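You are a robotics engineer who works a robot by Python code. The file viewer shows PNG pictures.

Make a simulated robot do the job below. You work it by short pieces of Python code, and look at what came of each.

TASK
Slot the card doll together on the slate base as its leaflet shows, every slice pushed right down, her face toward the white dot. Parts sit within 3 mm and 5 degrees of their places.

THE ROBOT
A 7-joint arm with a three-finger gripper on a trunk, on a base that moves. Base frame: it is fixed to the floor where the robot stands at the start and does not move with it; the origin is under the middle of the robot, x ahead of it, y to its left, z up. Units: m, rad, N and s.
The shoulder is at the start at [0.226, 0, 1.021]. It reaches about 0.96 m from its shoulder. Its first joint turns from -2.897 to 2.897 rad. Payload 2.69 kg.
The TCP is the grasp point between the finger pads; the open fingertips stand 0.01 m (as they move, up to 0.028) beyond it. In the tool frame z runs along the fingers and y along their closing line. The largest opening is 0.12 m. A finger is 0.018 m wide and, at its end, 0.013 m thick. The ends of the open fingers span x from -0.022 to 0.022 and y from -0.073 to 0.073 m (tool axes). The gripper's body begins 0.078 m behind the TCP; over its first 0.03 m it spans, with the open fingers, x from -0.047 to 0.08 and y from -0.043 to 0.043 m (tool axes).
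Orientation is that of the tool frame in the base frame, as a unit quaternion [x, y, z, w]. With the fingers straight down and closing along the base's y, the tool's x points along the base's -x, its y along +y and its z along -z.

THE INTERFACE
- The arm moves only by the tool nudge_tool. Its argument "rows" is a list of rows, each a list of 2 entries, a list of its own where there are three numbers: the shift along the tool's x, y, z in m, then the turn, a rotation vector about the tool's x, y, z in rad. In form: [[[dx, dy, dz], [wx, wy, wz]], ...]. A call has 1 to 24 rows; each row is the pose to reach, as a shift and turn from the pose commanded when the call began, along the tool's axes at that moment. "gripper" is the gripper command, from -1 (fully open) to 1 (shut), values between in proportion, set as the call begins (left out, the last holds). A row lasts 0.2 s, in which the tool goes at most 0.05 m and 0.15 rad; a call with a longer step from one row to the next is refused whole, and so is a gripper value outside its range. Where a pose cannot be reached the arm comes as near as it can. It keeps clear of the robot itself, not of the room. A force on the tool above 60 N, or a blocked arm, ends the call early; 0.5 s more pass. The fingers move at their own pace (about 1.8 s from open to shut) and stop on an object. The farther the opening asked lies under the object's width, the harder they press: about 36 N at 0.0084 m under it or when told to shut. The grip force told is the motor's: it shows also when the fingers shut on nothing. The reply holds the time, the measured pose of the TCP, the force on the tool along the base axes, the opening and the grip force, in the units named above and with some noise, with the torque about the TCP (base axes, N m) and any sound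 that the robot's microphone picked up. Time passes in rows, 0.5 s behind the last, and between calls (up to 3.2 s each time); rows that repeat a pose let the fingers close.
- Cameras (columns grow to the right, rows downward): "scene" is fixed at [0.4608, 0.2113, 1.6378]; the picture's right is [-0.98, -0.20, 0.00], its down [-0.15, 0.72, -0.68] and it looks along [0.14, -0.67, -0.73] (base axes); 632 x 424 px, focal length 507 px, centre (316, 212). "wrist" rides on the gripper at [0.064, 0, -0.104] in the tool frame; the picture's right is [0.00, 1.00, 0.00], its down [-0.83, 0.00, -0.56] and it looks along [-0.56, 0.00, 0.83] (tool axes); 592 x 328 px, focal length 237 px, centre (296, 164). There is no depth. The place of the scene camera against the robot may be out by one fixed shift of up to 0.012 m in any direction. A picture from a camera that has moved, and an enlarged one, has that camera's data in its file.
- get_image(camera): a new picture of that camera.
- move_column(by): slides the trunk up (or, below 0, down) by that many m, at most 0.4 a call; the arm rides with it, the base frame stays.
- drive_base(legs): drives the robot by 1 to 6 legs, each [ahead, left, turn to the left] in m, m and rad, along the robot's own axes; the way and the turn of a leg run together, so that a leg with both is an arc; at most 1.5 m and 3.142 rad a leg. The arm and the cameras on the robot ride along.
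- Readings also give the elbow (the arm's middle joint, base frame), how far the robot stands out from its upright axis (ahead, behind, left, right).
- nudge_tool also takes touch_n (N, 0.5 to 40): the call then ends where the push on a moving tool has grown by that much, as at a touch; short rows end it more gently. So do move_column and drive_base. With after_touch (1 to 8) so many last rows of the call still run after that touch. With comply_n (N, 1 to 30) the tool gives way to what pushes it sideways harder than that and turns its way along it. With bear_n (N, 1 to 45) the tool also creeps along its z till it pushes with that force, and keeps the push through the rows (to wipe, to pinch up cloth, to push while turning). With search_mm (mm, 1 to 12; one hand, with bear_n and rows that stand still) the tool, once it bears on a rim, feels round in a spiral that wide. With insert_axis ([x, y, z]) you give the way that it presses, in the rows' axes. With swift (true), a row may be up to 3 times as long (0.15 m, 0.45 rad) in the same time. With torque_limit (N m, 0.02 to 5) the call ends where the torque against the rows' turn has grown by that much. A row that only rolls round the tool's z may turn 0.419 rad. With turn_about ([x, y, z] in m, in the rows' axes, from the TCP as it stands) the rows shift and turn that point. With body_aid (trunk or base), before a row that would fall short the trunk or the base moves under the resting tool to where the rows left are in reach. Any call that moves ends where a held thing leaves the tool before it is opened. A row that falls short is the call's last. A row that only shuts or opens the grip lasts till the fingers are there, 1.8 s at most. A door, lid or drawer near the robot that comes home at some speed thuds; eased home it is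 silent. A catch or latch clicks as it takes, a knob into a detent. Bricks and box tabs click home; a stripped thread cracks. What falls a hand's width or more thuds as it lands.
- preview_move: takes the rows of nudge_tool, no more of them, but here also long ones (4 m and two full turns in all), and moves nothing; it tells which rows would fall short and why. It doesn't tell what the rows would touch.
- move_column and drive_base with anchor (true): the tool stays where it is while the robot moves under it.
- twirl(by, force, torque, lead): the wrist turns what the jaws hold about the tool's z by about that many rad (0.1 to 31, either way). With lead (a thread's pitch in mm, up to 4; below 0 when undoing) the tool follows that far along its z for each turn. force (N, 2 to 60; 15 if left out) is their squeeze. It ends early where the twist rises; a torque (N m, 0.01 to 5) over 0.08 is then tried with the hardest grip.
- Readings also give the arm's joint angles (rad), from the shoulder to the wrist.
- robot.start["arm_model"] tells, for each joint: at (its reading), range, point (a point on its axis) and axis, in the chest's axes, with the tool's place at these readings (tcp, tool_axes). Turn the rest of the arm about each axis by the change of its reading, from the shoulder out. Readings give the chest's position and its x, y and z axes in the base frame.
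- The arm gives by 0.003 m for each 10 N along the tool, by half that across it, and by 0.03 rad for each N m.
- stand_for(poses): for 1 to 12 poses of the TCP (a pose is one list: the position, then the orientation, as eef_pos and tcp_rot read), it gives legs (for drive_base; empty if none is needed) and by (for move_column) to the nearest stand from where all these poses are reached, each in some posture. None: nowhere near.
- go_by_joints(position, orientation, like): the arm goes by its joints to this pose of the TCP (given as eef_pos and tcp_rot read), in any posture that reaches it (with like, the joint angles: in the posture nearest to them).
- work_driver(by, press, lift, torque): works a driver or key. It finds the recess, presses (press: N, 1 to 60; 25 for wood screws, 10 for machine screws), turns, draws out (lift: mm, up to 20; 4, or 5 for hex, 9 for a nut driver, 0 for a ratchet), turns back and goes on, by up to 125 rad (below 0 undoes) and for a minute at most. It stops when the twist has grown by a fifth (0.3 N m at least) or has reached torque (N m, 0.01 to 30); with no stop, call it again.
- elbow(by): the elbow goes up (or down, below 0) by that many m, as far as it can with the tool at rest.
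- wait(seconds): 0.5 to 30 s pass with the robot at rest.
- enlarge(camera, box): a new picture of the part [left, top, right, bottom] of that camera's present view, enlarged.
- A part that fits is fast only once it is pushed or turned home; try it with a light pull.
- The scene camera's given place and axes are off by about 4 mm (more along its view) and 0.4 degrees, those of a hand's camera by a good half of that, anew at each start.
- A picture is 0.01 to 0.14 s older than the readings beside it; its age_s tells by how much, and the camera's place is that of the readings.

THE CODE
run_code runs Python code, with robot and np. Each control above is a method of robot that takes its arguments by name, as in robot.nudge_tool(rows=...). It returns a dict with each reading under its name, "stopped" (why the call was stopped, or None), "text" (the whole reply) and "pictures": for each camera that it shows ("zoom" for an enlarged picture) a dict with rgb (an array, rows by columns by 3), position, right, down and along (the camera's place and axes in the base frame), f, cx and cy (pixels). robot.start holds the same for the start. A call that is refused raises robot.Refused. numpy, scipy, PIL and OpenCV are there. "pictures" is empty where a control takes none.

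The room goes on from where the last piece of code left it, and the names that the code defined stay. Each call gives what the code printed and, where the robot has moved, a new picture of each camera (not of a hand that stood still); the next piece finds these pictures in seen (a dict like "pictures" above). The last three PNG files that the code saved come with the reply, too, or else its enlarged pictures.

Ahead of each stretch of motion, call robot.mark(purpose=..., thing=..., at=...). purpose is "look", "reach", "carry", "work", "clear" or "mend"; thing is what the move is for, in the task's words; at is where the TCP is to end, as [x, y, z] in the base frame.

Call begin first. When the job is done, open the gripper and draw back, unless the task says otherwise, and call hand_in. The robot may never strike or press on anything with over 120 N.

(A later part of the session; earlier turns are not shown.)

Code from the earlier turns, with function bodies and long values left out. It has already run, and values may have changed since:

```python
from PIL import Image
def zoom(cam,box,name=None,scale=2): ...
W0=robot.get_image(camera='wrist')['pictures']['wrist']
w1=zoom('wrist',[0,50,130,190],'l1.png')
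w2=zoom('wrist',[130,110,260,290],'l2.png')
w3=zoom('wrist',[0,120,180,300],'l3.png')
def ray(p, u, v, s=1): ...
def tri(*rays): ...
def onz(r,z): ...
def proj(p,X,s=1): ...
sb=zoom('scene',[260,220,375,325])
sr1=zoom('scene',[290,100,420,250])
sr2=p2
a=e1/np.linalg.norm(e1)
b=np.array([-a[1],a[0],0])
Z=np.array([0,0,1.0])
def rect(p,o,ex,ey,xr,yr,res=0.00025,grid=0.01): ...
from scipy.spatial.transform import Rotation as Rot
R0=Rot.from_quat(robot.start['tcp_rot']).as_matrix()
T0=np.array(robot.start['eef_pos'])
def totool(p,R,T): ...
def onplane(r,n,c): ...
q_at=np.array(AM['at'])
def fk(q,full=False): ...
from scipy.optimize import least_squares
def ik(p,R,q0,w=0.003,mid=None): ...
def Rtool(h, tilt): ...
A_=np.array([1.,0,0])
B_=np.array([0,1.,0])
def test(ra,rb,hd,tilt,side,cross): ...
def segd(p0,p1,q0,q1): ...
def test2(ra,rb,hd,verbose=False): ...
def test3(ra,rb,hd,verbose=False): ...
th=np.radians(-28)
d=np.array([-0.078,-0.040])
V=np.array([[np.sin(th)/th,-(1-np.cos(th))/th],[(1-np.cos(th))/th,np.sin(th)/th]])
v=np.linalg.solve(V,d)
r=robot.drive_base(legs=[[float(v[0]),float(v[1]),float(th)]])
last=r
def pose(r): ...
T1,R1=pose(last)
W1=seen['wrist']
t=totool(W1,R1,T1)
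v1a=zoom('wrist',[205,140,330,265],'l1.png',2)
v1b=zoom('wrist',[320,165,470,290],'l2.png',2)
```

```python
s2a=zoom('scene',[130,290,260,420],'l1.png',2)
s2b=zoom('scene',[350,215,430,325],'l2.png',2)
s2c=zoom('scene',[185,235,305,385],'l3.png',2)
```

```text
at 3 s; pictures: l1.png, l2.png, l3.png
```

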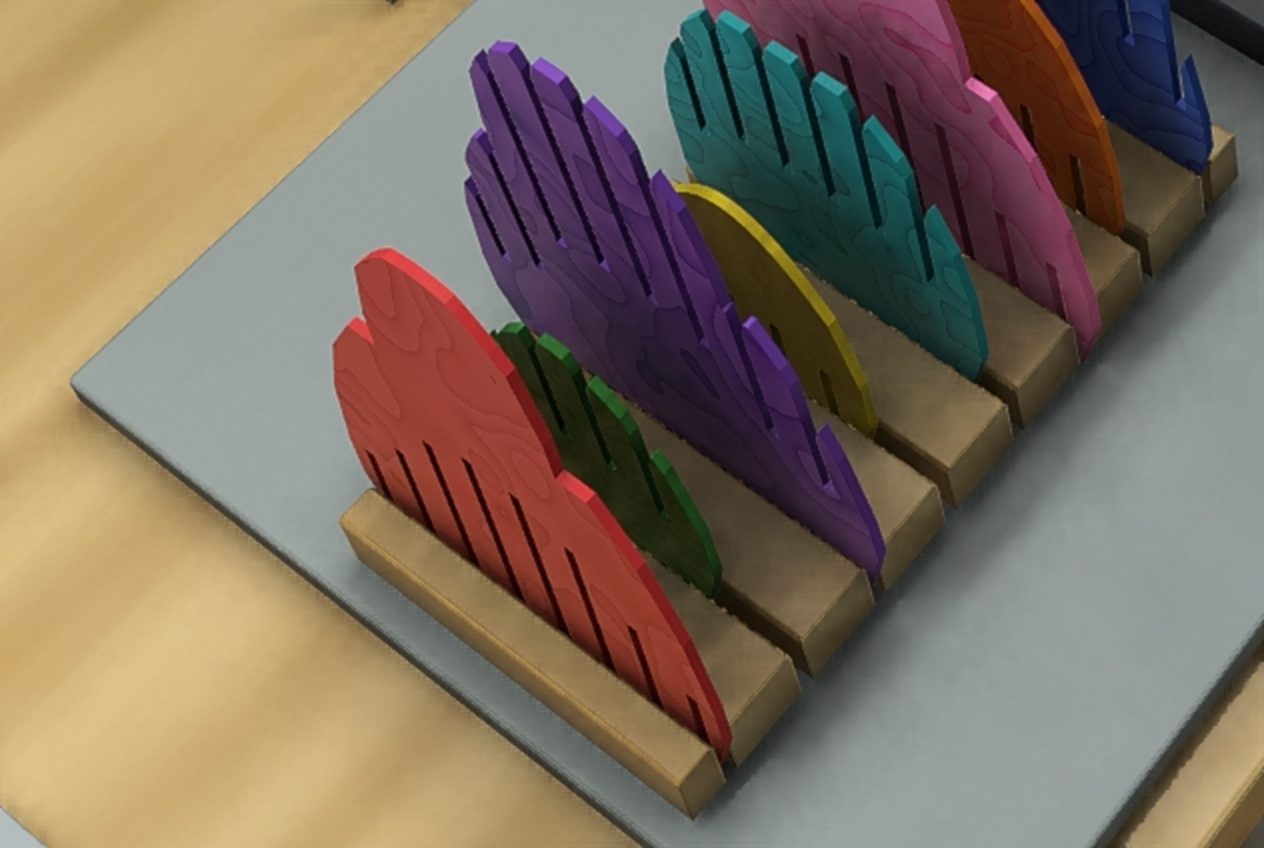

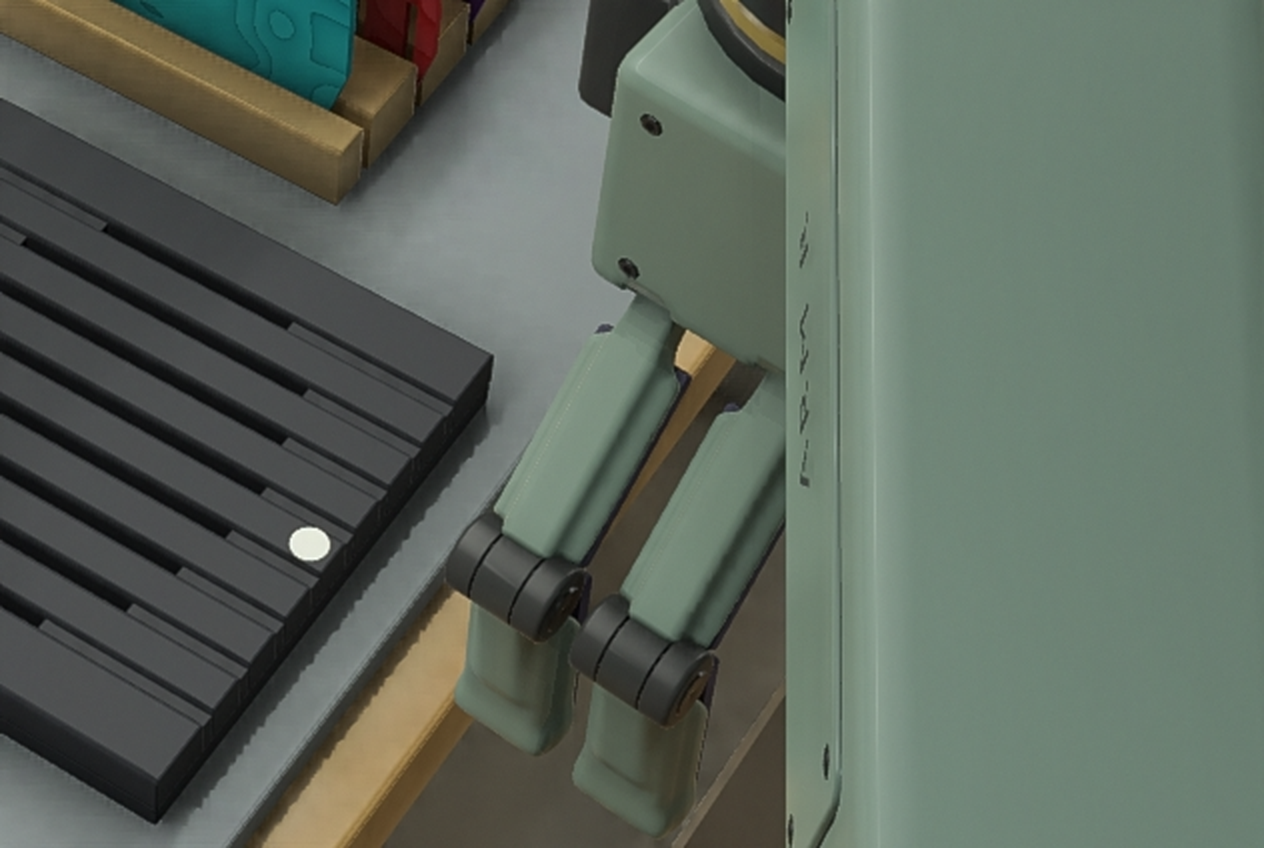

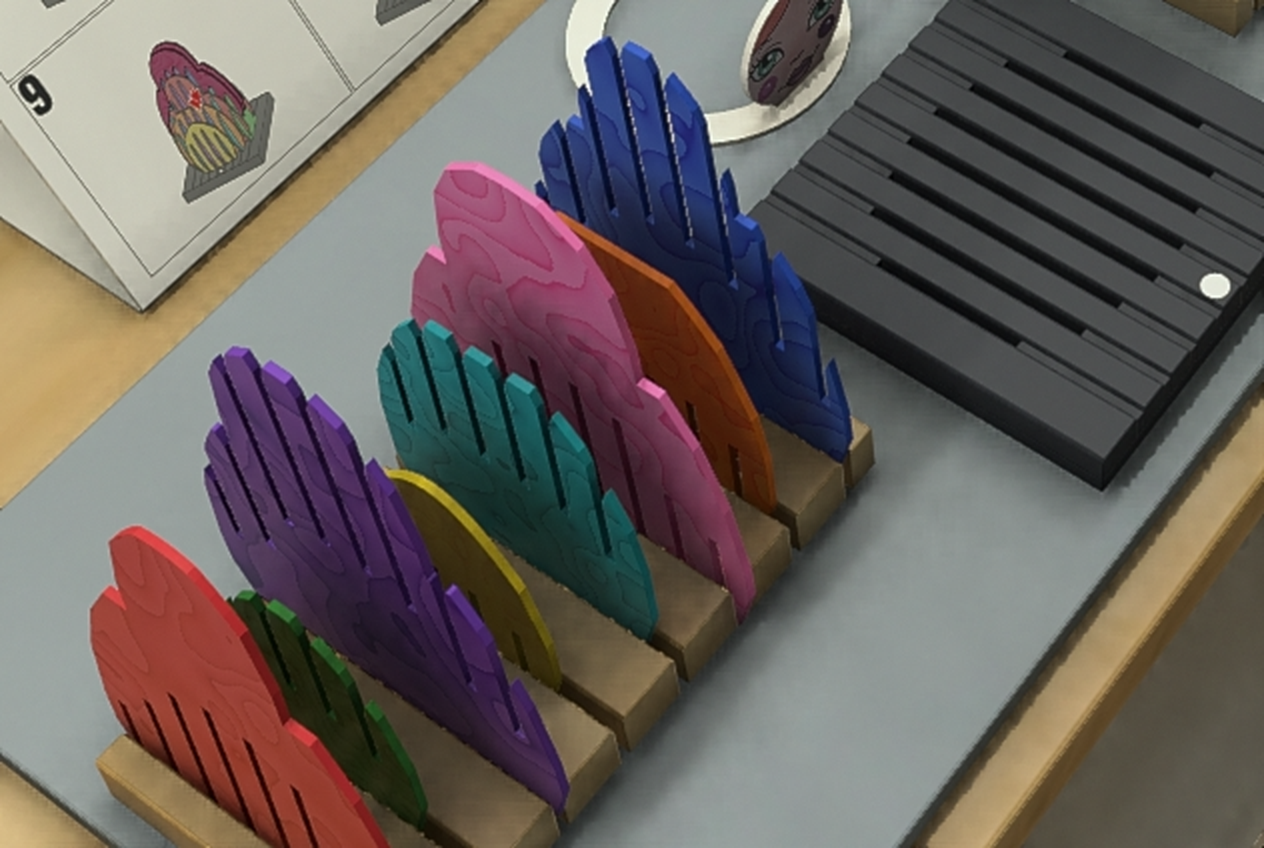

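```python
def corr(p,c):
    # c: 6-vector in camera axes (shift, rotvec)
    Rm=np.c_[p['right'],p['down'],p['along']]
    U,_,Vt=np.linalg.svd(Rm); Rm=U@Vt
    q=dict(p); q['position']=p['position']+Rm@c[:3]
    Rn=Rm@Rot.from_rotvec(c[3:]).as_matrix()
    q['right'],q['down'],q['along']=Rn.T
    return q
def blob(p,u,v,rad,thr=None):
    g=p['rgb'].astype(float).mean(2); u0,v0=int(u),int(v)
    sub=g[max(v0-rad,0):v0+rad+1,max(u0-rad,0):u0+rad+1]
    lo=np.percentile(sub,30); hi=sub.max()
    w=np.clip((sub-(lo+0.3*(hi-lo)))/(0.4*(hi-lo)),0,1)
    yy,xx=np.mgrid[:sub.shape[0],:sub.shape[1]]
    return ((w*xx).sum()/w.sum()+max(u0-rad,0)+0.5,(w*yy).sum()/w.sum()+max(v0-rad,0)+0.5)
print(np.array(blob(v1a,285,64,14))*2,np.array(blob(sb,440,265,16))*2,np.array(blob(s2b,155,272,16))*2)
OBS=[] # (cam type, picture, name, u,v (1x px), sigma px)
def add(tp,p,d,s=2,sig=0.7):
    for k,v in d.items(): OBS.append((tp,{x:y for x,y in p.items() if x!='rgb'},k,v[0]/s,v[1]/s,sig))
add('w',v1a,dict(bFR=(313,128),bFL=(827,86),bBL=(849,449),bBR=(430,476),bFRb=(328,96),bFLb=(824,57),r2Fb=(935,221),r2F=(940,260),r2B=(945,505),r1F=(265,311),r1Fb=(288,268),r1B=(361,543),r1Bb=(376,497)))
add('w',v1a,dict(dot=blob(v1a,285,64,14)),1,0.2)
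add('s',sb,dict(dot=blob(sb,440,265,16)),1,0.2)
add('s',sb,dict(bBR=(557,63),bFR=(1073,332),bFL=(720,778),bFLb=(719,822)))
add('s',sr1,dict(r1B=(351,625),r1F=(613,764),r1Fb=(613,798),r1Bb=(353,665)))
add('s',sr2,dict(r2F=(897,570),r2Fb=(899,613),orT=(646,388),pkS=(612,513)))
add('s',s2a,dict(r2EF=(682,790),r2EFb=(691,818),r2EB=(340,522),matBL=(71,382),redS=(561,476)))
add('w',w1,dict(bFL=(148,146),bFLb=(207,128),r2F=(310,399),r2Fb=(361,370),matFL=(1133,399)))
add('w',w2,dict(matBL=(626,510),r2EB=(629,428),r2EF=(686,259),r2EFb=(692,235),redS=(549,463)))
add('w',w3,dict(orT=(155,322),pkS=(255,312)))
add('w',v1b,dict(orT=(477,457),pkS=(607,408)))
def solveBA(verbose=True):
    names=sorted({o[2] for o in OBS}); names=[n for n in names if sum(o[2]==n for o in OBS)>=2 or n[0]=='b' or n=='dot']
    obs=[o for o in OBS if o[2] in names]
    free=[n for n in names if not(n[0]=='b' or n=='dot')]
    x0=[]
    for n in free: x0+=list(tri(*[ray(o[1],o[3],o[4]) for o in obs if o[2]==n])[0])
    x0=np.r_[np.zeros(12),0.58,-0.365,0.84,np.radians(-23),0.077,0.077,0.018,-0.069,x0]
    def pts(x):
        c=x[12:15];y=x[15];aa=np.array([np.cos(y),np.sin(y),0]);bb=np.cross(Z,aa)
        D={n:x[20+3*i:23+3*i] for i,n in enumerate(free)}
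        for n in names:
            if n[0]=='b': D[n]=c+aa*x[16]*(1 if n[1]=='B' else -1)+bb*x[17]*(1 if n[2]=='L' else -1)-Z*x[18]*(len(n)==4)
        D['dot']=c+aa*x[19]+Z*0.0002
        return D
    def f(x):
        D=pts(x); r=[]
        for tp,p,n,u,v,sg in obs:
            r+=list((proj(corr(p,x[:6] if tp=='s' else x[6:12]),D[n])-[u,v])/sg)
        r+=list(x[:3]/0.009)+list(x[3:6]/0.005)+list(x[6:9]/0.002)+list(x[9:12]/0.003)
        return np.array(r)
    s=least_squares(f,x0,loss='soft_l1',f_scale=1.5,x_scale=0.001)
    r=f(s.x)
    cov=np.linalg.inv(s.jac.T@s.jac); sd=np.sqrt(np.diag(cov))
    if verbose:
        print('scene',s.x[:6],sd[:6]);print('wrist',s.x[6:12],sd[6:12]);print('base',s.x[12:20],np.degrees(s.x[15]),sd[12:20])
        for i,o in enumerate(obs):
            if np.abs(r[2*i:2*i+2]).max()>2: print('res',o[0],o[2],r[2*i:2*i+2])
    return s.x,pts(s.x)
xs,D=solveBA()
def setframe(xs):
    global C,a,b,cS,cW,RT
    C=xs[12:15].copy(); a=np.array([np.cos(xs[15]),np.sin(xs[15]),0]); b=np.cross(Z,a); cS=xs[:6].copy(); cW=xs[6:12].copy(); RT=np.c_[a,b,Z]
setframe(xs)
def tb(X): return (np.asarray(X)-C)@RT*1000
def wd(x): return C+np.asarray(x,float)@RT.T/1000
for n in D: print(n,tb(D[n]).round(1))
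```

```text
[569.8783 129.262 ] [879.6217 529.5022] [309.7631 544.038 ]
scene [-0.0012  0.0103  0.0065  0.0128 -0.014  -0.0035] [0.0038 0.0031 0.0026 0.0027 0.0041 0.0026]
wrist [-0.0007  0.0005 -0.0003 -0.0004 -0.0004  0.002 ] [0.0016 0.002  0.002  0.0023 0.0021 0.002 ]
base [ 0.595  -0.3762  0.8309 -0.3952  0.0778  0.0773  0.0183 -0.0707] -22.643783067448098 [0.0029 0.0025 0.0023 0.0028 0.0005 0.0003 0.0004 0.0004]
res w r2EF [-2.5919  0.0972]
res w pkS [0.9281 2.1716]
matBL [210.9 344.  -19.3]
orT [ 26.2 152.5 100.7]
pkS [  9.2 184.1 101. ]
r1B [ 112.2 -113.2    0.4]
r1Bb [ 111.2 -112.3  -20.7]
r1F [  -6.3 -114.4   -2.3]
r1Fb [  -8.5 -112.2  -20.7]
r2EB [106.3 334.6   4.5]
r2EF [-13.7 334.9   4. ]
r2EFb [-11.5 334.3 -16.7]
r2F [ -9.8 110.6   1.3]
r2Fb [-10.2 111.4 -18.2]
redS [ 19.8 316.8  97.1]
bBL [77.8 77.3  0. ]
bBR [ 77.8 -77.3   0. ]
bFL [-77.8  77.3   0. ]
bFLb [-77.8  77.3 -18.3]
bFR [-77.8 -77.3   0. ]
bFRb [-77.8 -77.3 -18.3]
dot [-70.7   0.    0.2]
at 3 s; pictures: none, as the robot has not moved
```

```python
from scipy.spatial.transform import Slerp
LOG=[robot.start,last]
def gcmd(w): return float(np.clip(1-2*w/120.0,-1,1))
def ori(psi=0,tilt=0):
    h=a*np.cos(np.radians(psi))+b*np.sin(np.radians(psi))
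    return Rtool(h,tilt)
def ang(Ra,Rb): return np.linalg.norm(Rot.from_matrix(Ra.T@Rb).as_rotvec())
def plan(p0,R0,wps,step=0.04,rstep=0.135,rnd=0.03,ease=True):
    # wps: list of (p,R); corners are rounded; returns absolute poses, one per row
    P=[np.array(p0,float)]+[np.array(w[0],float) for w in wps]; Rs=[R0]+[w[1] for w in wps]
    sl=Slerp(np.arange(len(P)),Rot.from_matrix(np.array(Rs)))
    dense=[];par=[]
    L=[max(np.linalg.norm(P[i+1]-P[i]),1e-6) for i in range(len(P)-1)]
    rr=rnd if isinstance(rnd,(list,tuple)) else [rnd]*len(P)
    cut=[0]+[min(rr[i-1],0.5*L[i-1],0.5*L[i]) for i in range(1,len(P)-1)]+[0]
    for i in range(len(P)-1):
        for s in np.linspace(cut[i]/L[i],1-cut[i+1]/L[i],40): dense.append(P[i]+(P[i+1]-P[i])*s); par.append(i+s)
        if i+1<len(P)-1 and cut[i+1]>0:
            s0=1-cut[i+1]/L[i]; s1=cut[i+1]/L[i+1]
            q0=P[i]+(P[i+1]-P[i])*s0; q2=P[i+1]+(P[i+2]-P[i+1])*s1
            for s in np.linspace(0,1,20)[1:-1]:
                dense.append((1-s)**2*q0+2*s*(1-s)*P[i+1]+s*s*q2); par.append((1-s)**2*(i+s0)+2*s*(1-s)*(i+1)+s*s*(i+1+s1))
    dense=np.array(dense);par=np.clip(np.array(par),0,len(P)-1); RR=sl(par)
    cost=np.maximum(np.linalg.norm(np.diff(dense,axis=0),axis=1)/step,(RR[:-1].inv()*RR[1:]).magnitude()/rstep)
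    cum=np.r_[0,np.cumsum(cost+1e-9)]; tot=cum[-1]
    n=max(1,int(np.ceil(tot+(1.3 if ease and tot>1.5 else 0))))
    w=np.ones(n)
    if ease and n>=4: w[0]=0.55;w[-1]=0.3;w[-2]=0.8
    t=np.cumsum(w)/w.sum()*tot
    pp=np.stack([np.interp(t,cum,dense[:,k]) for k in range(3)],1)
    return list(zip(pp,sl(np.clip(np.interp(t,cum,par),0,len(P)-1)).as_matrix()))
def torows(p0,R0,poses):
    return [[[float(x) for x in R0.T@(p-p0)],[float(x) for x in Rot.from_matrix(R0.T@R).as_rotvec()]] for p,R in poses]
def cur(): return pose(LOG[-1])
def show(r):
    T,R=pose(r); e=Rot.from_matrix(RT.T@R@Rtool(A_,0).T).as_euler('ZYX',degrees=True)
    print('t',r['time_s'],'tcp',tb(T).round(1),'psi/-tilt/roll',e.round(2),'F',(np.array(r['force'])@RT).round(1),'M',(np.array(r['torque'])@RT).round(2),'w',r['gripper_width'],r['grip_force'],'q',np.round(r['joint angles'],2),'stop',r['stopped'])
    ex=[l for l in r['text'].split('\n') if l.split(':')[0] not in ('time_s','eef_pos','tcp_rot','force','torque','gripper_width','grip_force','joint angles','elbow','trunk travel left (down, up)','robot x, y, heading','stands out','chest position','chest axes')]
    if ex: print('   ',ex)
def go(wps,w=None,preview=False,hold=0,step=0.04,rstep=0.135,rnd=0.03,ease=True,**kw):
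    p0,R0=cur(); poses=plan(p0,R0,wps,step,rstep,rnd,ease); poses+= [poses[-1]]*hold
    if preview:
        print(len(poses),robot.preview_move(rows=torows(p0,R0,poses[:24]))['text']); return
    if w is not None: kw['gripper']=gcmd(w)
    while poses:
        part,poses=poses[:24],poses[24:]
        r=robot.nudge_tool(rows=torows(p0,R0,part),**kw); LOG.append(r)
        if r['stopped']: break
        p0,R0=part[-1]
    show(r); return r
RA=Rot.from_rotvec(-b*np.radians(20)).as_matrix()@ori(-92,0)
print(RT.T@RA)
go([(wd([-130,-10,250]),RA)],preview=True)
```

```text
[[-0.0328 -0.9391  0.342 ]
 [-0.9994  0.0349 -0.    ]
 [-0.0119 -0.3418 -0.9397]]
14 every row is in reach
at 3 s; pictures: scene, wrist
```

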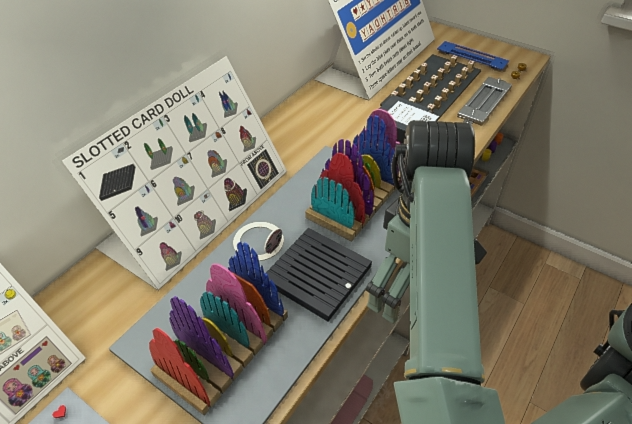

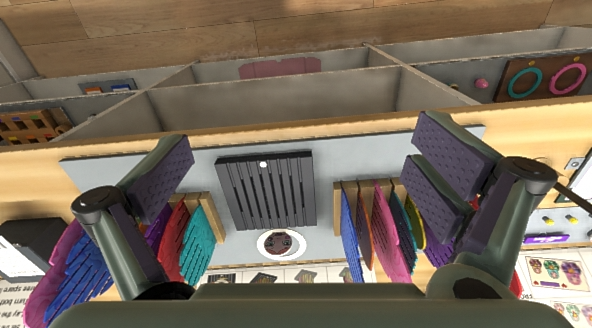

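```python
robot.mark(purpose='reach',thing='green slice',at=[float(x) for x in wd([30,-232,95])])
r=go([(wd([-130,-10,250]),RA)],w=16)
T2,R2=pose(r); W2=robot.get_image(camera='wrist')['pictures']['wrist']
t=totool(W2,R2,T2); print(t['position'],t['right'],t['along'])
t=totool(r['pictures']['wrist'],R2,T2); print(t['position'],t['right'],t['along'])
print('cmd',wd([-130,-10,250]),T2)
```

```text
t 5.8 tcp [-130.1  -11.5  250.3] psi/-tilt/roll [-91.87   0.59  19.95] F [-0.4 -0.8 -0.4] M [0.02 0.01 0.02] w 0.0163 0.1 q [-1.19  2.    0.95  2.09  1.2   1.7   0.45] stop None
    ["joints allow a turn about the tool's z of: [2.618, -0.698]"]
[ 0.0638  0.0004 -0.1055] [ 0.0058  1.     -0.0001] [-0.556   0.0033  0.8312]
Traceback (most recent call last):
  File "code20", line 5, in <module>
    t=totool(r['pictures']['wrist'],R2,T2); print(t['position'],t['right'],t['along'])
             ~~~~~~~~~~~~~^^^^^^^^^
KeyError: 'wrist'
at 6 s; pictures: scene, wrist
```

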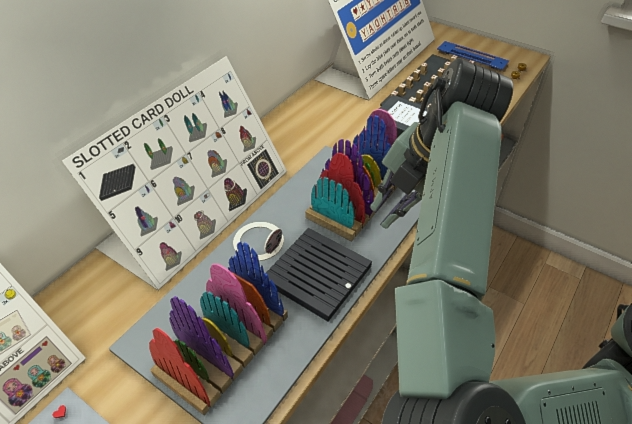

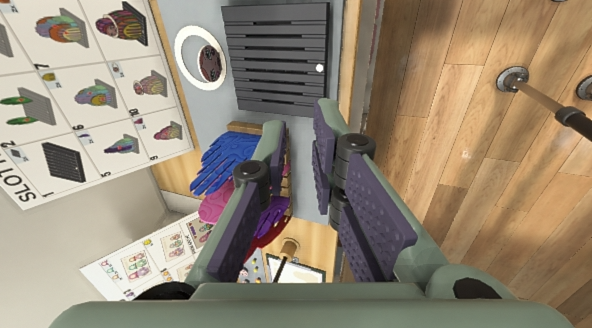

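```python
print(r['text'])
for v in [(512,80),(590,88),(560,0)]: print(onz(ray(W2,*v),0.02), tb(onz(ray(W2,*v),0.02)))
go([(wd([-20,-130,250]),ori(0,45))],preview=True)
v2a=zoom('wrist',[165,0,345,130],'l1.png',2)
v2b=zoom('wrist',[215,85,405,215],'l2.png',2)
s3=zoom('scene',[365,130,465,240],'l3.png',2)
```

```text
time_s: 5.8
eef_pos: [0.4705, -0.3367, 1.0812]
tcp_rot: [-0.532, 0.829, -0.143, 0.098]
force: [-0.7, -0.6, -0.4]
torque: [0.02, 0.0, 0.02]
gripper_width: 0.0163
grip_force: 0.1
joint angles: [-1.194, 1.997, 0.951, 2.086, 1.203, 1.698, 0.447]
elbow: [0.3827, 0.0374, 1.1911]
joints allow a turn about the tool's z of: [2.618, -0.698]
trunk travel left (down, up): [-0.598, 0.015]
robot x, y, heading: [-0.0783, -0.0381, -0.492]
stands out: [0.651, 0.306, 0.354, 0.306]
chest position: [0.0333, -0.0995, 1.0206]
chest axes: [[0.8818, -0.4716, 0.0], [0.4716, 0.8818, 0.0], [0.0, 0.0, 1.0]]
[0.0919 0.0336 0.02  ] [-622.0884  184.4347 -810.8959]
[-0.1201  0.1369  0.02  ] [-857.5133  198.2442 -810.8959]
[-0.031  -0.1879  0.02  ] [-650.2094  -67.2461 -810.8959]
14 every row is in reach
at 6 s; pictures: scene, wrist, l1.png, l2.png, l3.png
```

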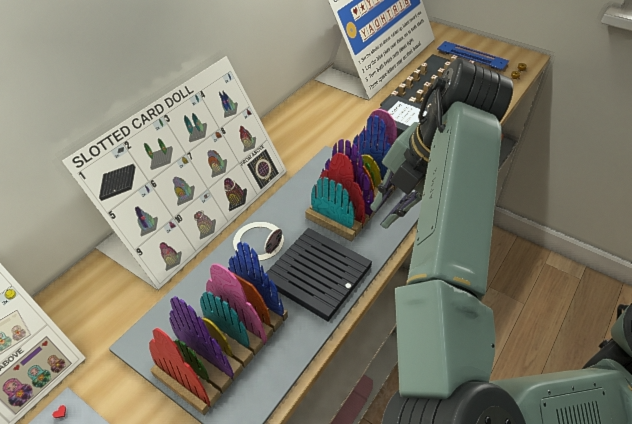

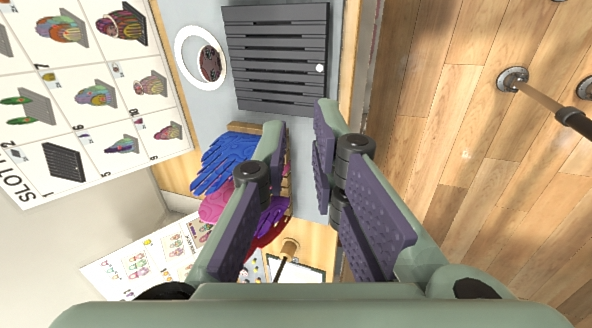

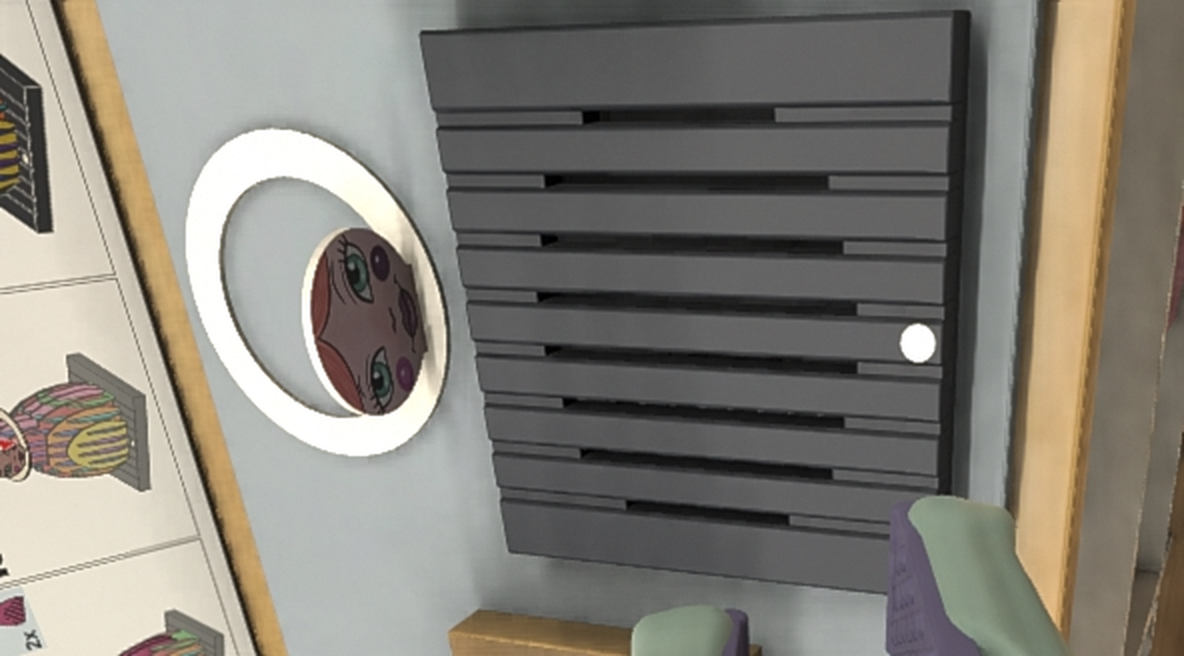

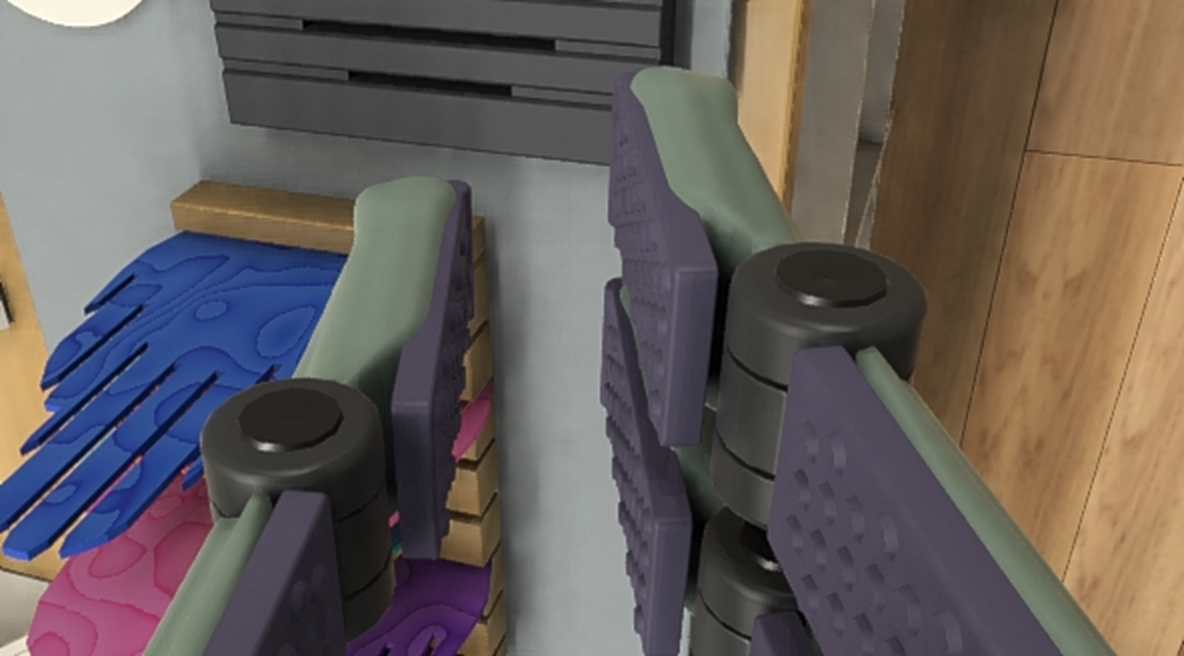

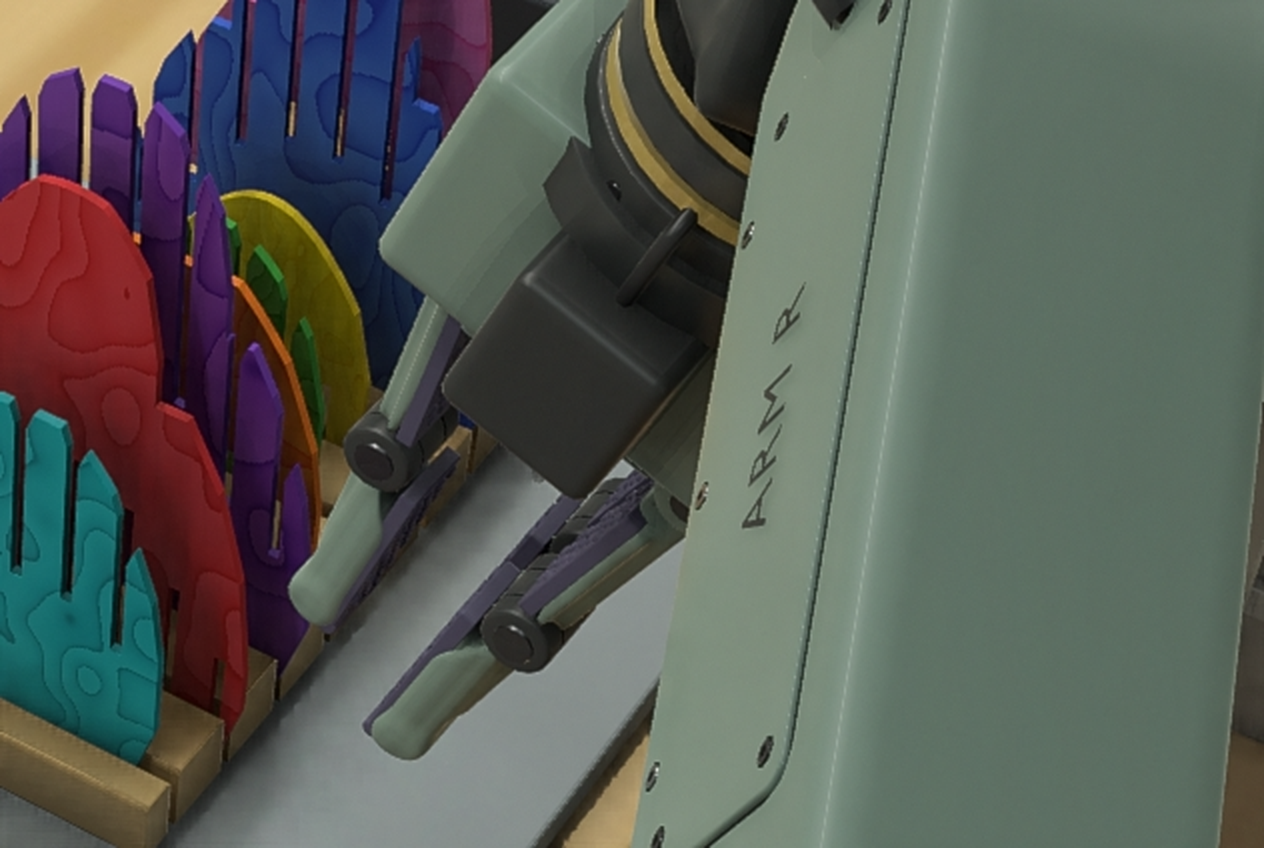

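```python
add('w',v2a,dict(bBR=(420,32),bBL=(509,552),bFR=(953,12),bFRb=(970,12)))
add('w',v2a,dict(dot=blob(v2a,459,171,14)),1,0.2)
r=go([(wd([-20,-130,250]),ori(0,45))])
T3,R3=pose(r); W3=robot.get_image(camera='wrist')['pictures']['wrist']
t=totool(W3,R3,T3); print(t['position'],t['right'],t['along'])
```

```text
t 9.0 tcp [ -19.6 -131.6  249.6] psi/-tilt/roll [  0.13 -45.06   0.1 ] F [ 0.1 -0.1 -0.4] M [ 0.03 -0.01  0.  ] w 0.0163 0.1 q [-0.79  1.94  1.15  2.04  1.83  1.63 -1.38] stop None
    ["joints allow a turn about the tool's z of: [4.363, -1.745]"]
[ 0.063  -0.0011 -0.1051] [ 0.006  1.    -0.001] [-0.5548  0.0042  0.832 ]
at 9 s; pictures: scene, wrist
```

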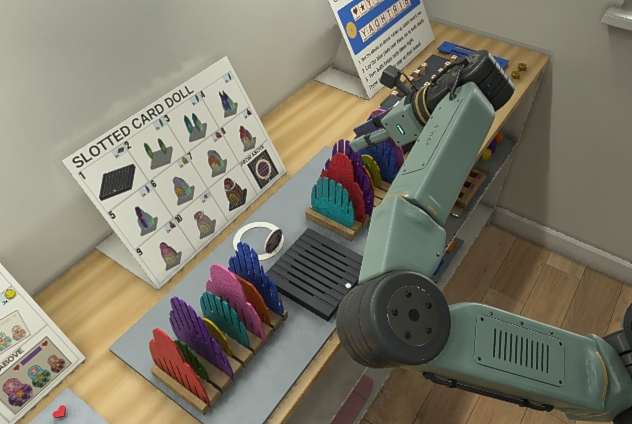

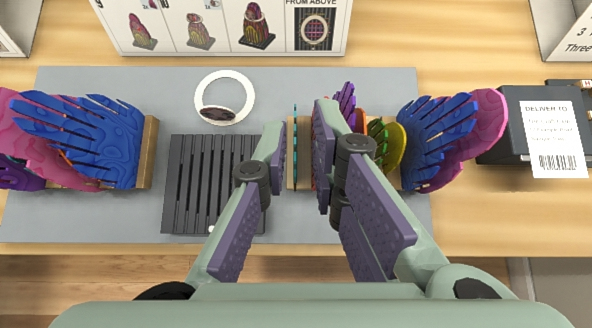

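```python
v3a=zoom('wrist',[130,120,280,245],'l1.png',2)
v3b=zoom('wrist',[270,70,440,200],'l2.png',2)
v3c=zoom('wrist',[0,60,260,245],'l3.png',2)
v3d=zoom('wrist',[340,70,520,200])
```

```text
at 9 s; pictures: l1.png, l2.png, l3.png
```

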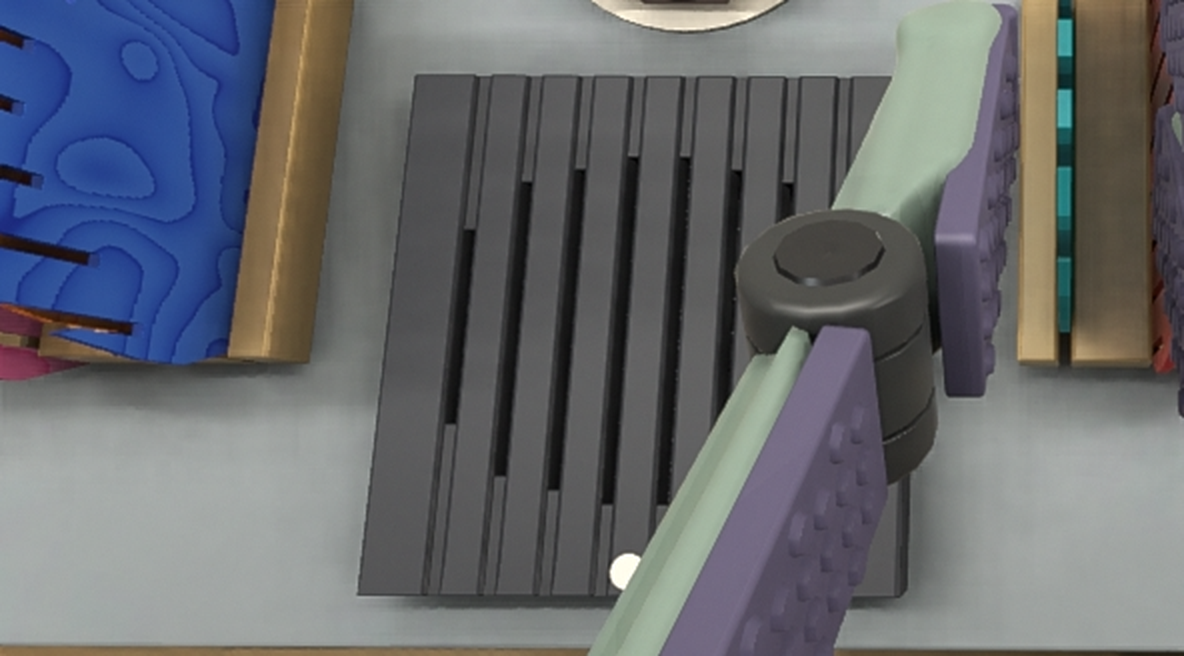

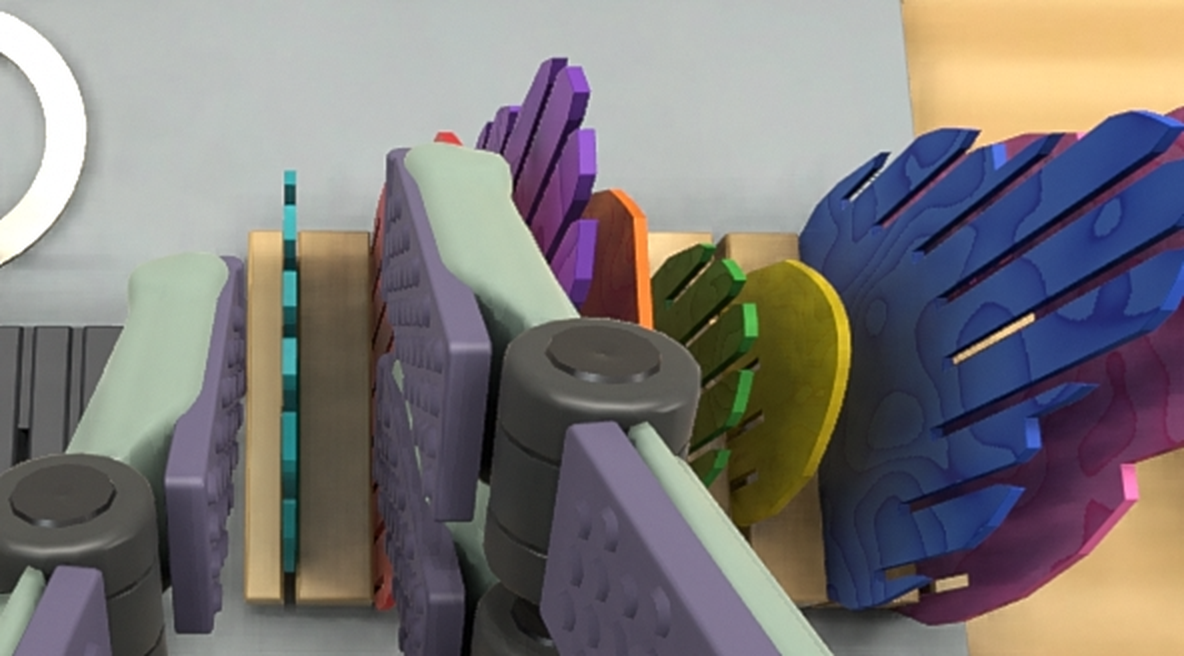

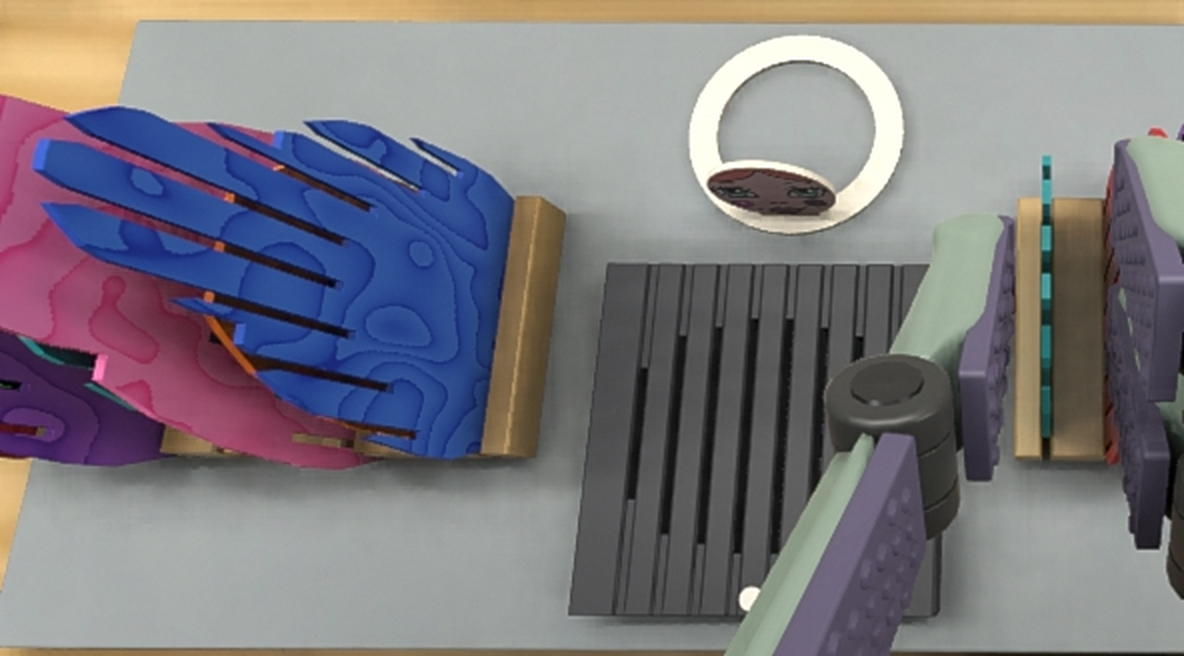

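```python
add('w',v3a,dict(bBL=(415.5,74.5),bFL=(358,594),bFR=(900,596),dot=(628.5,571.5),r1F=(1018.5,360),r2F=(268,358),r2Fb=(308,361)))
add('w',v3b,dict(r1B=(249,232),r1F=(245.5,598)))
add('w',v3c,dict(matBL=(137,21),r2B=(540,196),pkS=(100,380)))
OBS[:]=[o for o in OBS if o[2] not in('pkS','orT','redS')]
xs,D=solveBA(); setframe(xs)
for n in D: print(n,tb(D[n]).round(1))
```

```text
scene [-0.0061  0.0046  0.0062  0.0071 -0.0052 -0.001 ] [0.0034 0.0032 0.0012 0.0032 0.0033 0.0016]
wrist [-0.0031 -0.0029 -0.0011 -0.0032  0.0004  0.0051] [0.0006 0.0007 0.0006 0.0015 0.0017 0.0007]
base [ 0.5917 -0.3771  0.8305 -0.3987  0.0778  0.0775  0.0183 -0.0708] -22.841139030481497 [0.0004 0.0001 0.001  0.0012 0.0002 0.0001 0.0004 0.0002]
res s bBR [-0.0974 -2.1166]
res s r1F [ 2.0004 -1.3822]
res w bFR [-2.0501  0.3605]
matBL [212.3 343.5 -19.9]
r1B [ 109.5 -111.3    2.9]
r1Bb [ 108.8 -110.7  -18.6]
r1F [  -9.8 -111.5    1.7]
r1Fb [ -10.1 -110.8  -18.7]
r2B [109.9 111.8   1.6]
r2EB [109.2 333.9   1.9]
r2EF [-10.1 334.2  -0.8]
r2EFb [ -8.  333.6 -21.7]
r2F [-10.2 110.7   1.6]
r2Fb [ -9.9 111.2 -18.8]
bBL [77.8 77.5  0. ]
bBR [ 77.8 -77.5   0. ]
bFL [-77.8  77.5   0. ]
bFLb [-77.8  77.5 -18.3]
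bFR [-77.8 -77.5   0. ]
bFRb [-77.8 -77.5 -18.3]
dot [-70.8   0.    0.2]
at 9 s; pictures: none, as the robot has not moved
```

```python
def cw(p): return corr(p,cW)
def cs(p): return corr(p,cS)
def rectT(p,o,ex,ey,xr,yr,res=0.25,grid=10):
    return rect(p,wd(o),RT@np.array(ex,float),RT@np.array(ey,float),np.array(xr)/1000,np.array(yr)/1000,res/1000,grid/1000 if grid else 0)
ims=[rectT(q,[0,0,0],[0,-1,0],[1,0,0],(-80,80),(-80,80),0.25) for q in (cw(v1a),cw(v2a),cw(v3a),cs(sb))]
Image.fromarray(np.vstack([np.hstack(ims[:2]),np.hstack(ims[2:])])).save('l1.png')
ims=[rectT(q,[50,bb,0],[1,0,0],[0,0,1],(-60,60),(-20,130),0.25) for q,bb in ((cw(v3b),-234.5),(cs(sr1),-234.5),(cs(s2a),294.5))]
Image.fromarray(np.hstack(ims)).save('l2.png')
print(tb(onz(ray(cw(v3b),290,360,2),C[2]+0.113)),tb(onz(ray(cw(v3b),289,590,2),C[2]+0.002)))
print(tb(cw(v3b)['position']))
```

```text
[  33.1316 -125.0785  113.    ] [  -7.3546 -124.9776    2.    ]
[ -43.8683 -125.6419  370.403 ]
at 9 s; pictures: l1.png, l2.png
```

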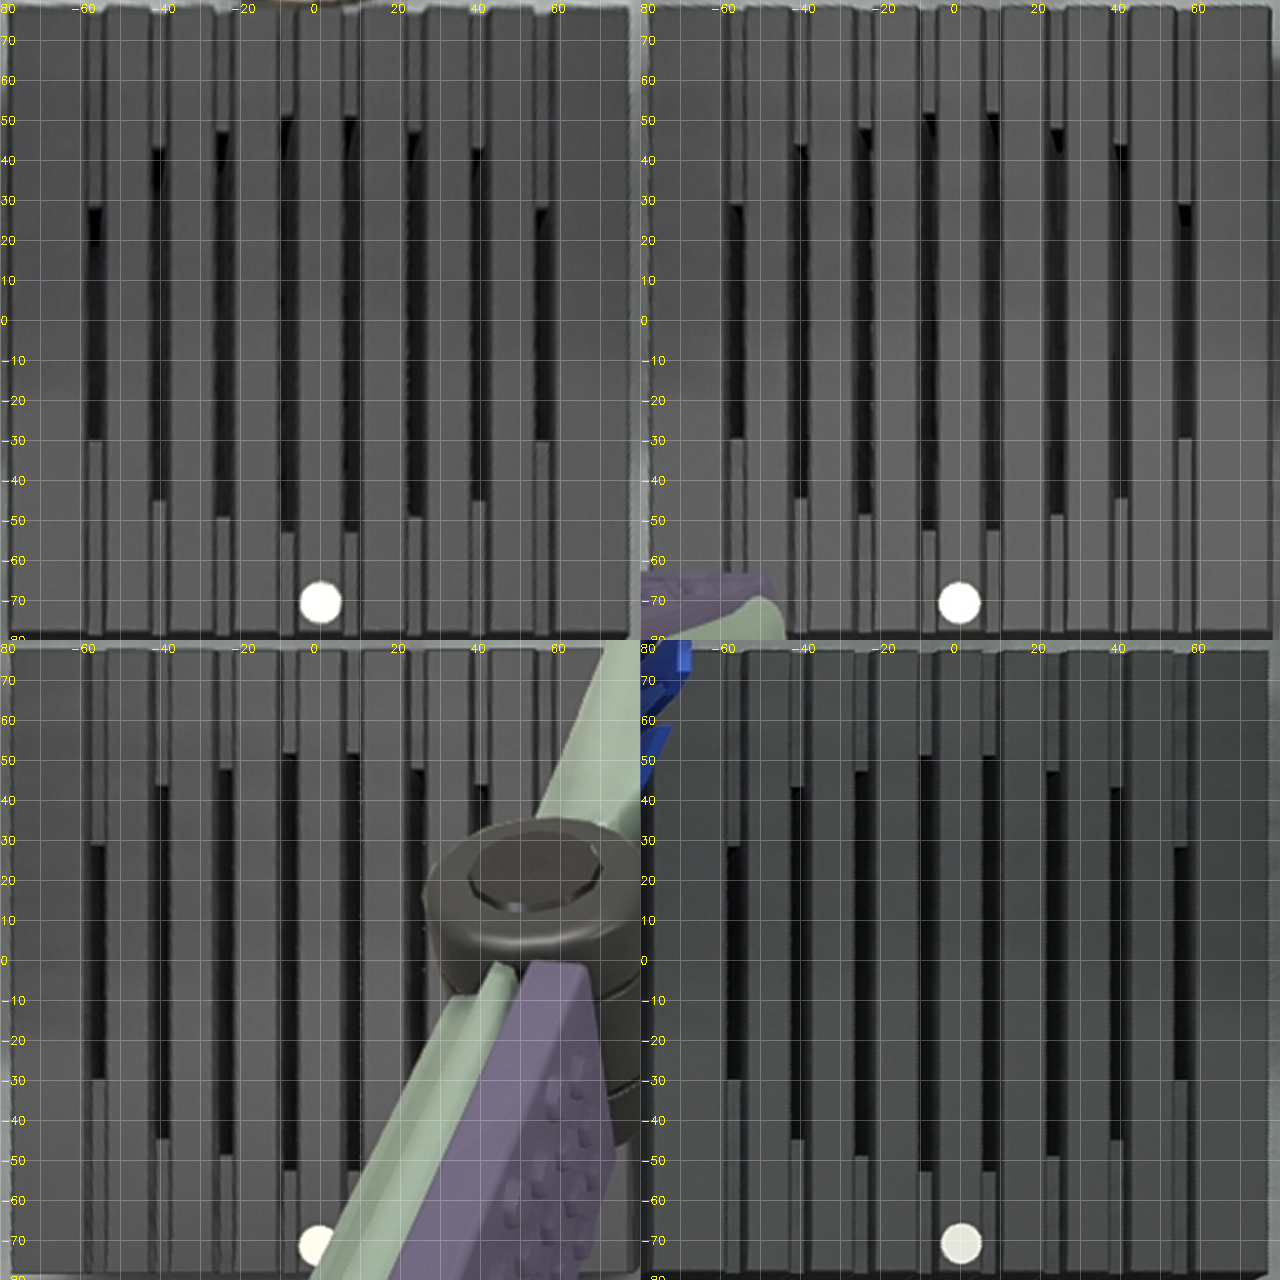

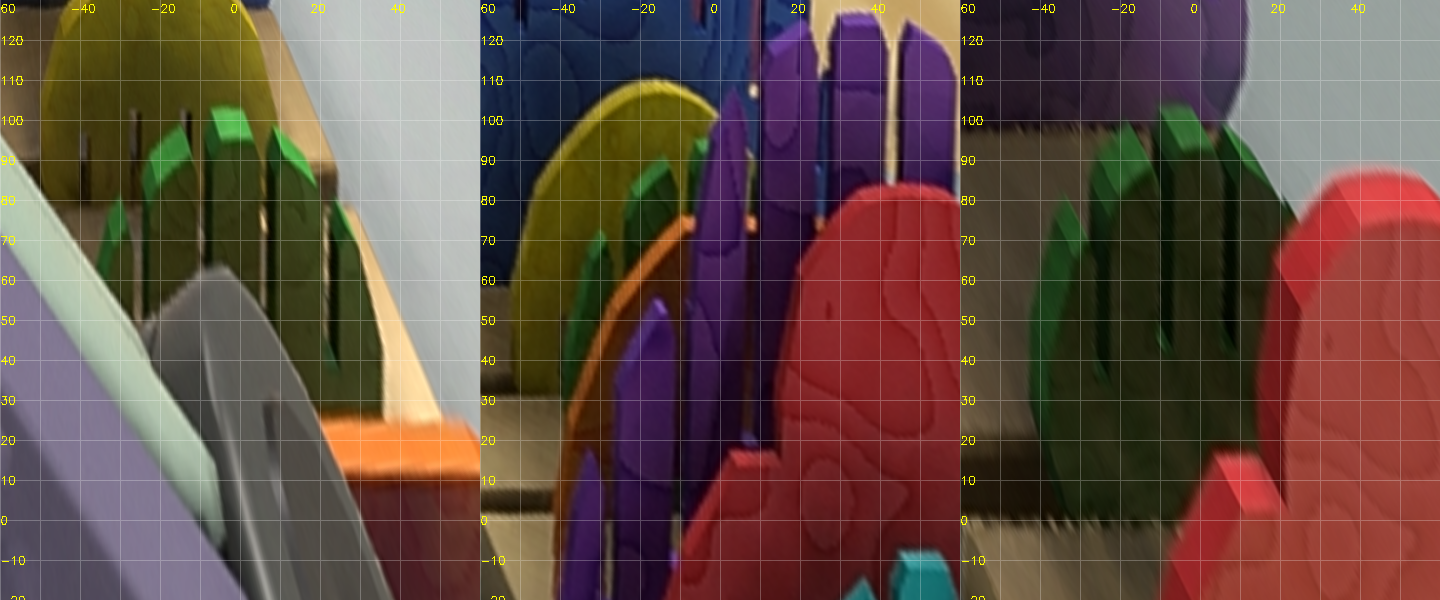

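```python
CT=[]
for W,T,R in ((W0,T0,R0),(W1,T1,R1),(W2,T2,R2),(W3,T3,R3)):
    t=totool(W,R,T); CT.append((t['position'],np.c_[t['right'],t['down'],t['along']]))
def camtool():
    return np.mean([c[0] for c in CT],0),Rot.from_matrix(np.array([c[1] for c in CT])).mean().as_matrix()
cp,cR=camtool(); print(cp,cR)
def intool(p):
    q=dict(p); q['position']=cp; q['right'],q['down'],q['along']=cR.T; return corr(q,cW)
t=intool(v2b); print(t['position'])
print('single tip +x',onplane(ray(t,468,185,2),[1,0,0],0.009),onplane(ray(t,468,185,2),[0,1,0],-0.00815))
print('single tip -x',onplane(ray(t,472,318,2),[1,0,0],-0.008))
print('single outer tip',onplane(ray(t,357,200,2),[1,0,0],0.008))
print('single padend +x',onplane(ray(t,432,405,2),[1,0,0],0.009),'-x',onplane(ray(t,440,556,2),[1,0,0],-0.009))
print('single knuckle',onplane(ray(t,290,420,2),[1,0,0],0.010),onplane(ray(t,202,440,2),[1,0,0],0.008))
print('dbl tip +x',onplane(ray(t,615,76,2),[1,0,0],0.022),onplane(ray(t,615,76,2),[0,1,0],0.00815))
print('dbl tip2',onplane(ray(t,610,218,2),[1,0,0],0.005))
print('dbl tip3',onplane(ray(t,606,287,2),[1,0,0],-0.004))
print('dbl tip4',onplane(ray(t,602,400,2),[1,0,0],-0.021))
print('dbl outer',onplane(ray(t,733,90,2),[1,0,0],0.021))
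print('dbl padend',onplane(ray(t,678,268,2),[1,0,0],0.022),onplane(ray(t,668,443,2),[1,0,0],0.004))
print('dbl knuckle',onplane(ray(t,832,278,2),[1,0,0],0.023),onplane(ray(t,926,300,2),[1,0,0],0.021))
```

```text
[ 0.0635 -0.0001 -0.1051] [[ 0.0054 -0.8316 -0.5554]
 [ 1.      0.004   0.0037]
 [-0.0008 -0.5554  0.8316]]
[ 0.0664 -0.0032 -0.1044]
single tip +x [ 0.009  -0.0089  0.0259] [ 0.0163 -0.0081  0.0095]
single tip -x [-0.008  -0.0087  0.0242]
single outer tip [ 0.008  -0.0217  0.0239]
single padend +x [ 0.009  -0.0104 -0.02  ] -x [-0.009  -0.0105 -0.0189]
single knuckle [ 0.01   -0.0219 -0.0236] [ 0.008  -0.0294 -0.0236]
dbl tip +x [0.022  0.0078 0.026 ] [0.0206 0.0081 0.0301]
dbl tip2 [0.005  0.0079 0.0254]
dbl tip3 [-0.004   0.0078  0.0248]
dbl tip4 [-0.021   0.008   0.0253]
dbl outer [0.021  0.0208 0.0243]
dbl padend [ 0.022   0.0097 -0.0197] [ 0.004   0.0102 -0.0186]
dbl knuckle [ 0.023   0.021  -0.0233] [ 0.021   0.0286 -0.0232]
at 9 s; pictures: none, as the robot has not moved
```

```python
def wcam(): return robot.get_image(camera='wrist')['pictures']['wrist']
def upd():
    r=LOG[-1]; T,R=pose(r); W=wcam(); t=totool(W,R,T); CT.append((t['position'],np.c_[t['right'],t['down'],t['along']])); return W
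r=go([(wd([-18,-237,235]),ori(0,45)),(wd([1,-237,114.5]),ori(0,45))],w=12,rnd=0.05)
W4=upd(); print(CT[-1])
v4=zoom('wrist',[250,60,350,220],'l1.png',2)
s4=zoom('scene',[320,100,430,215],'l2.png',2)
```

```text
t 11.3 tcp [   0.4 -234.9  115.2] psi/-tilt/roll [ -0.16 -45.01   0.04] F [ 0.3 -1.   0. ] M [ 0.   -0.03  0.02] w 0.0121 0.0 q [-0.48  1.86  1.52  1.99  2.07  1.54 -1.64] stop None
    ["joints allow a turn about the tool's z of: [4.712, -1.745]"]
(array([ 0.0644, -0.    , -0.1039]), array([[ 0.0048, -0.8322, -0.5546],
       [ 1.    ,  0.0034,  0.0035],
       [-0.0011, -0.5546,  0.8321]]))
at 11 s; pictures: scene, wrist, l1.png, l2.png
```

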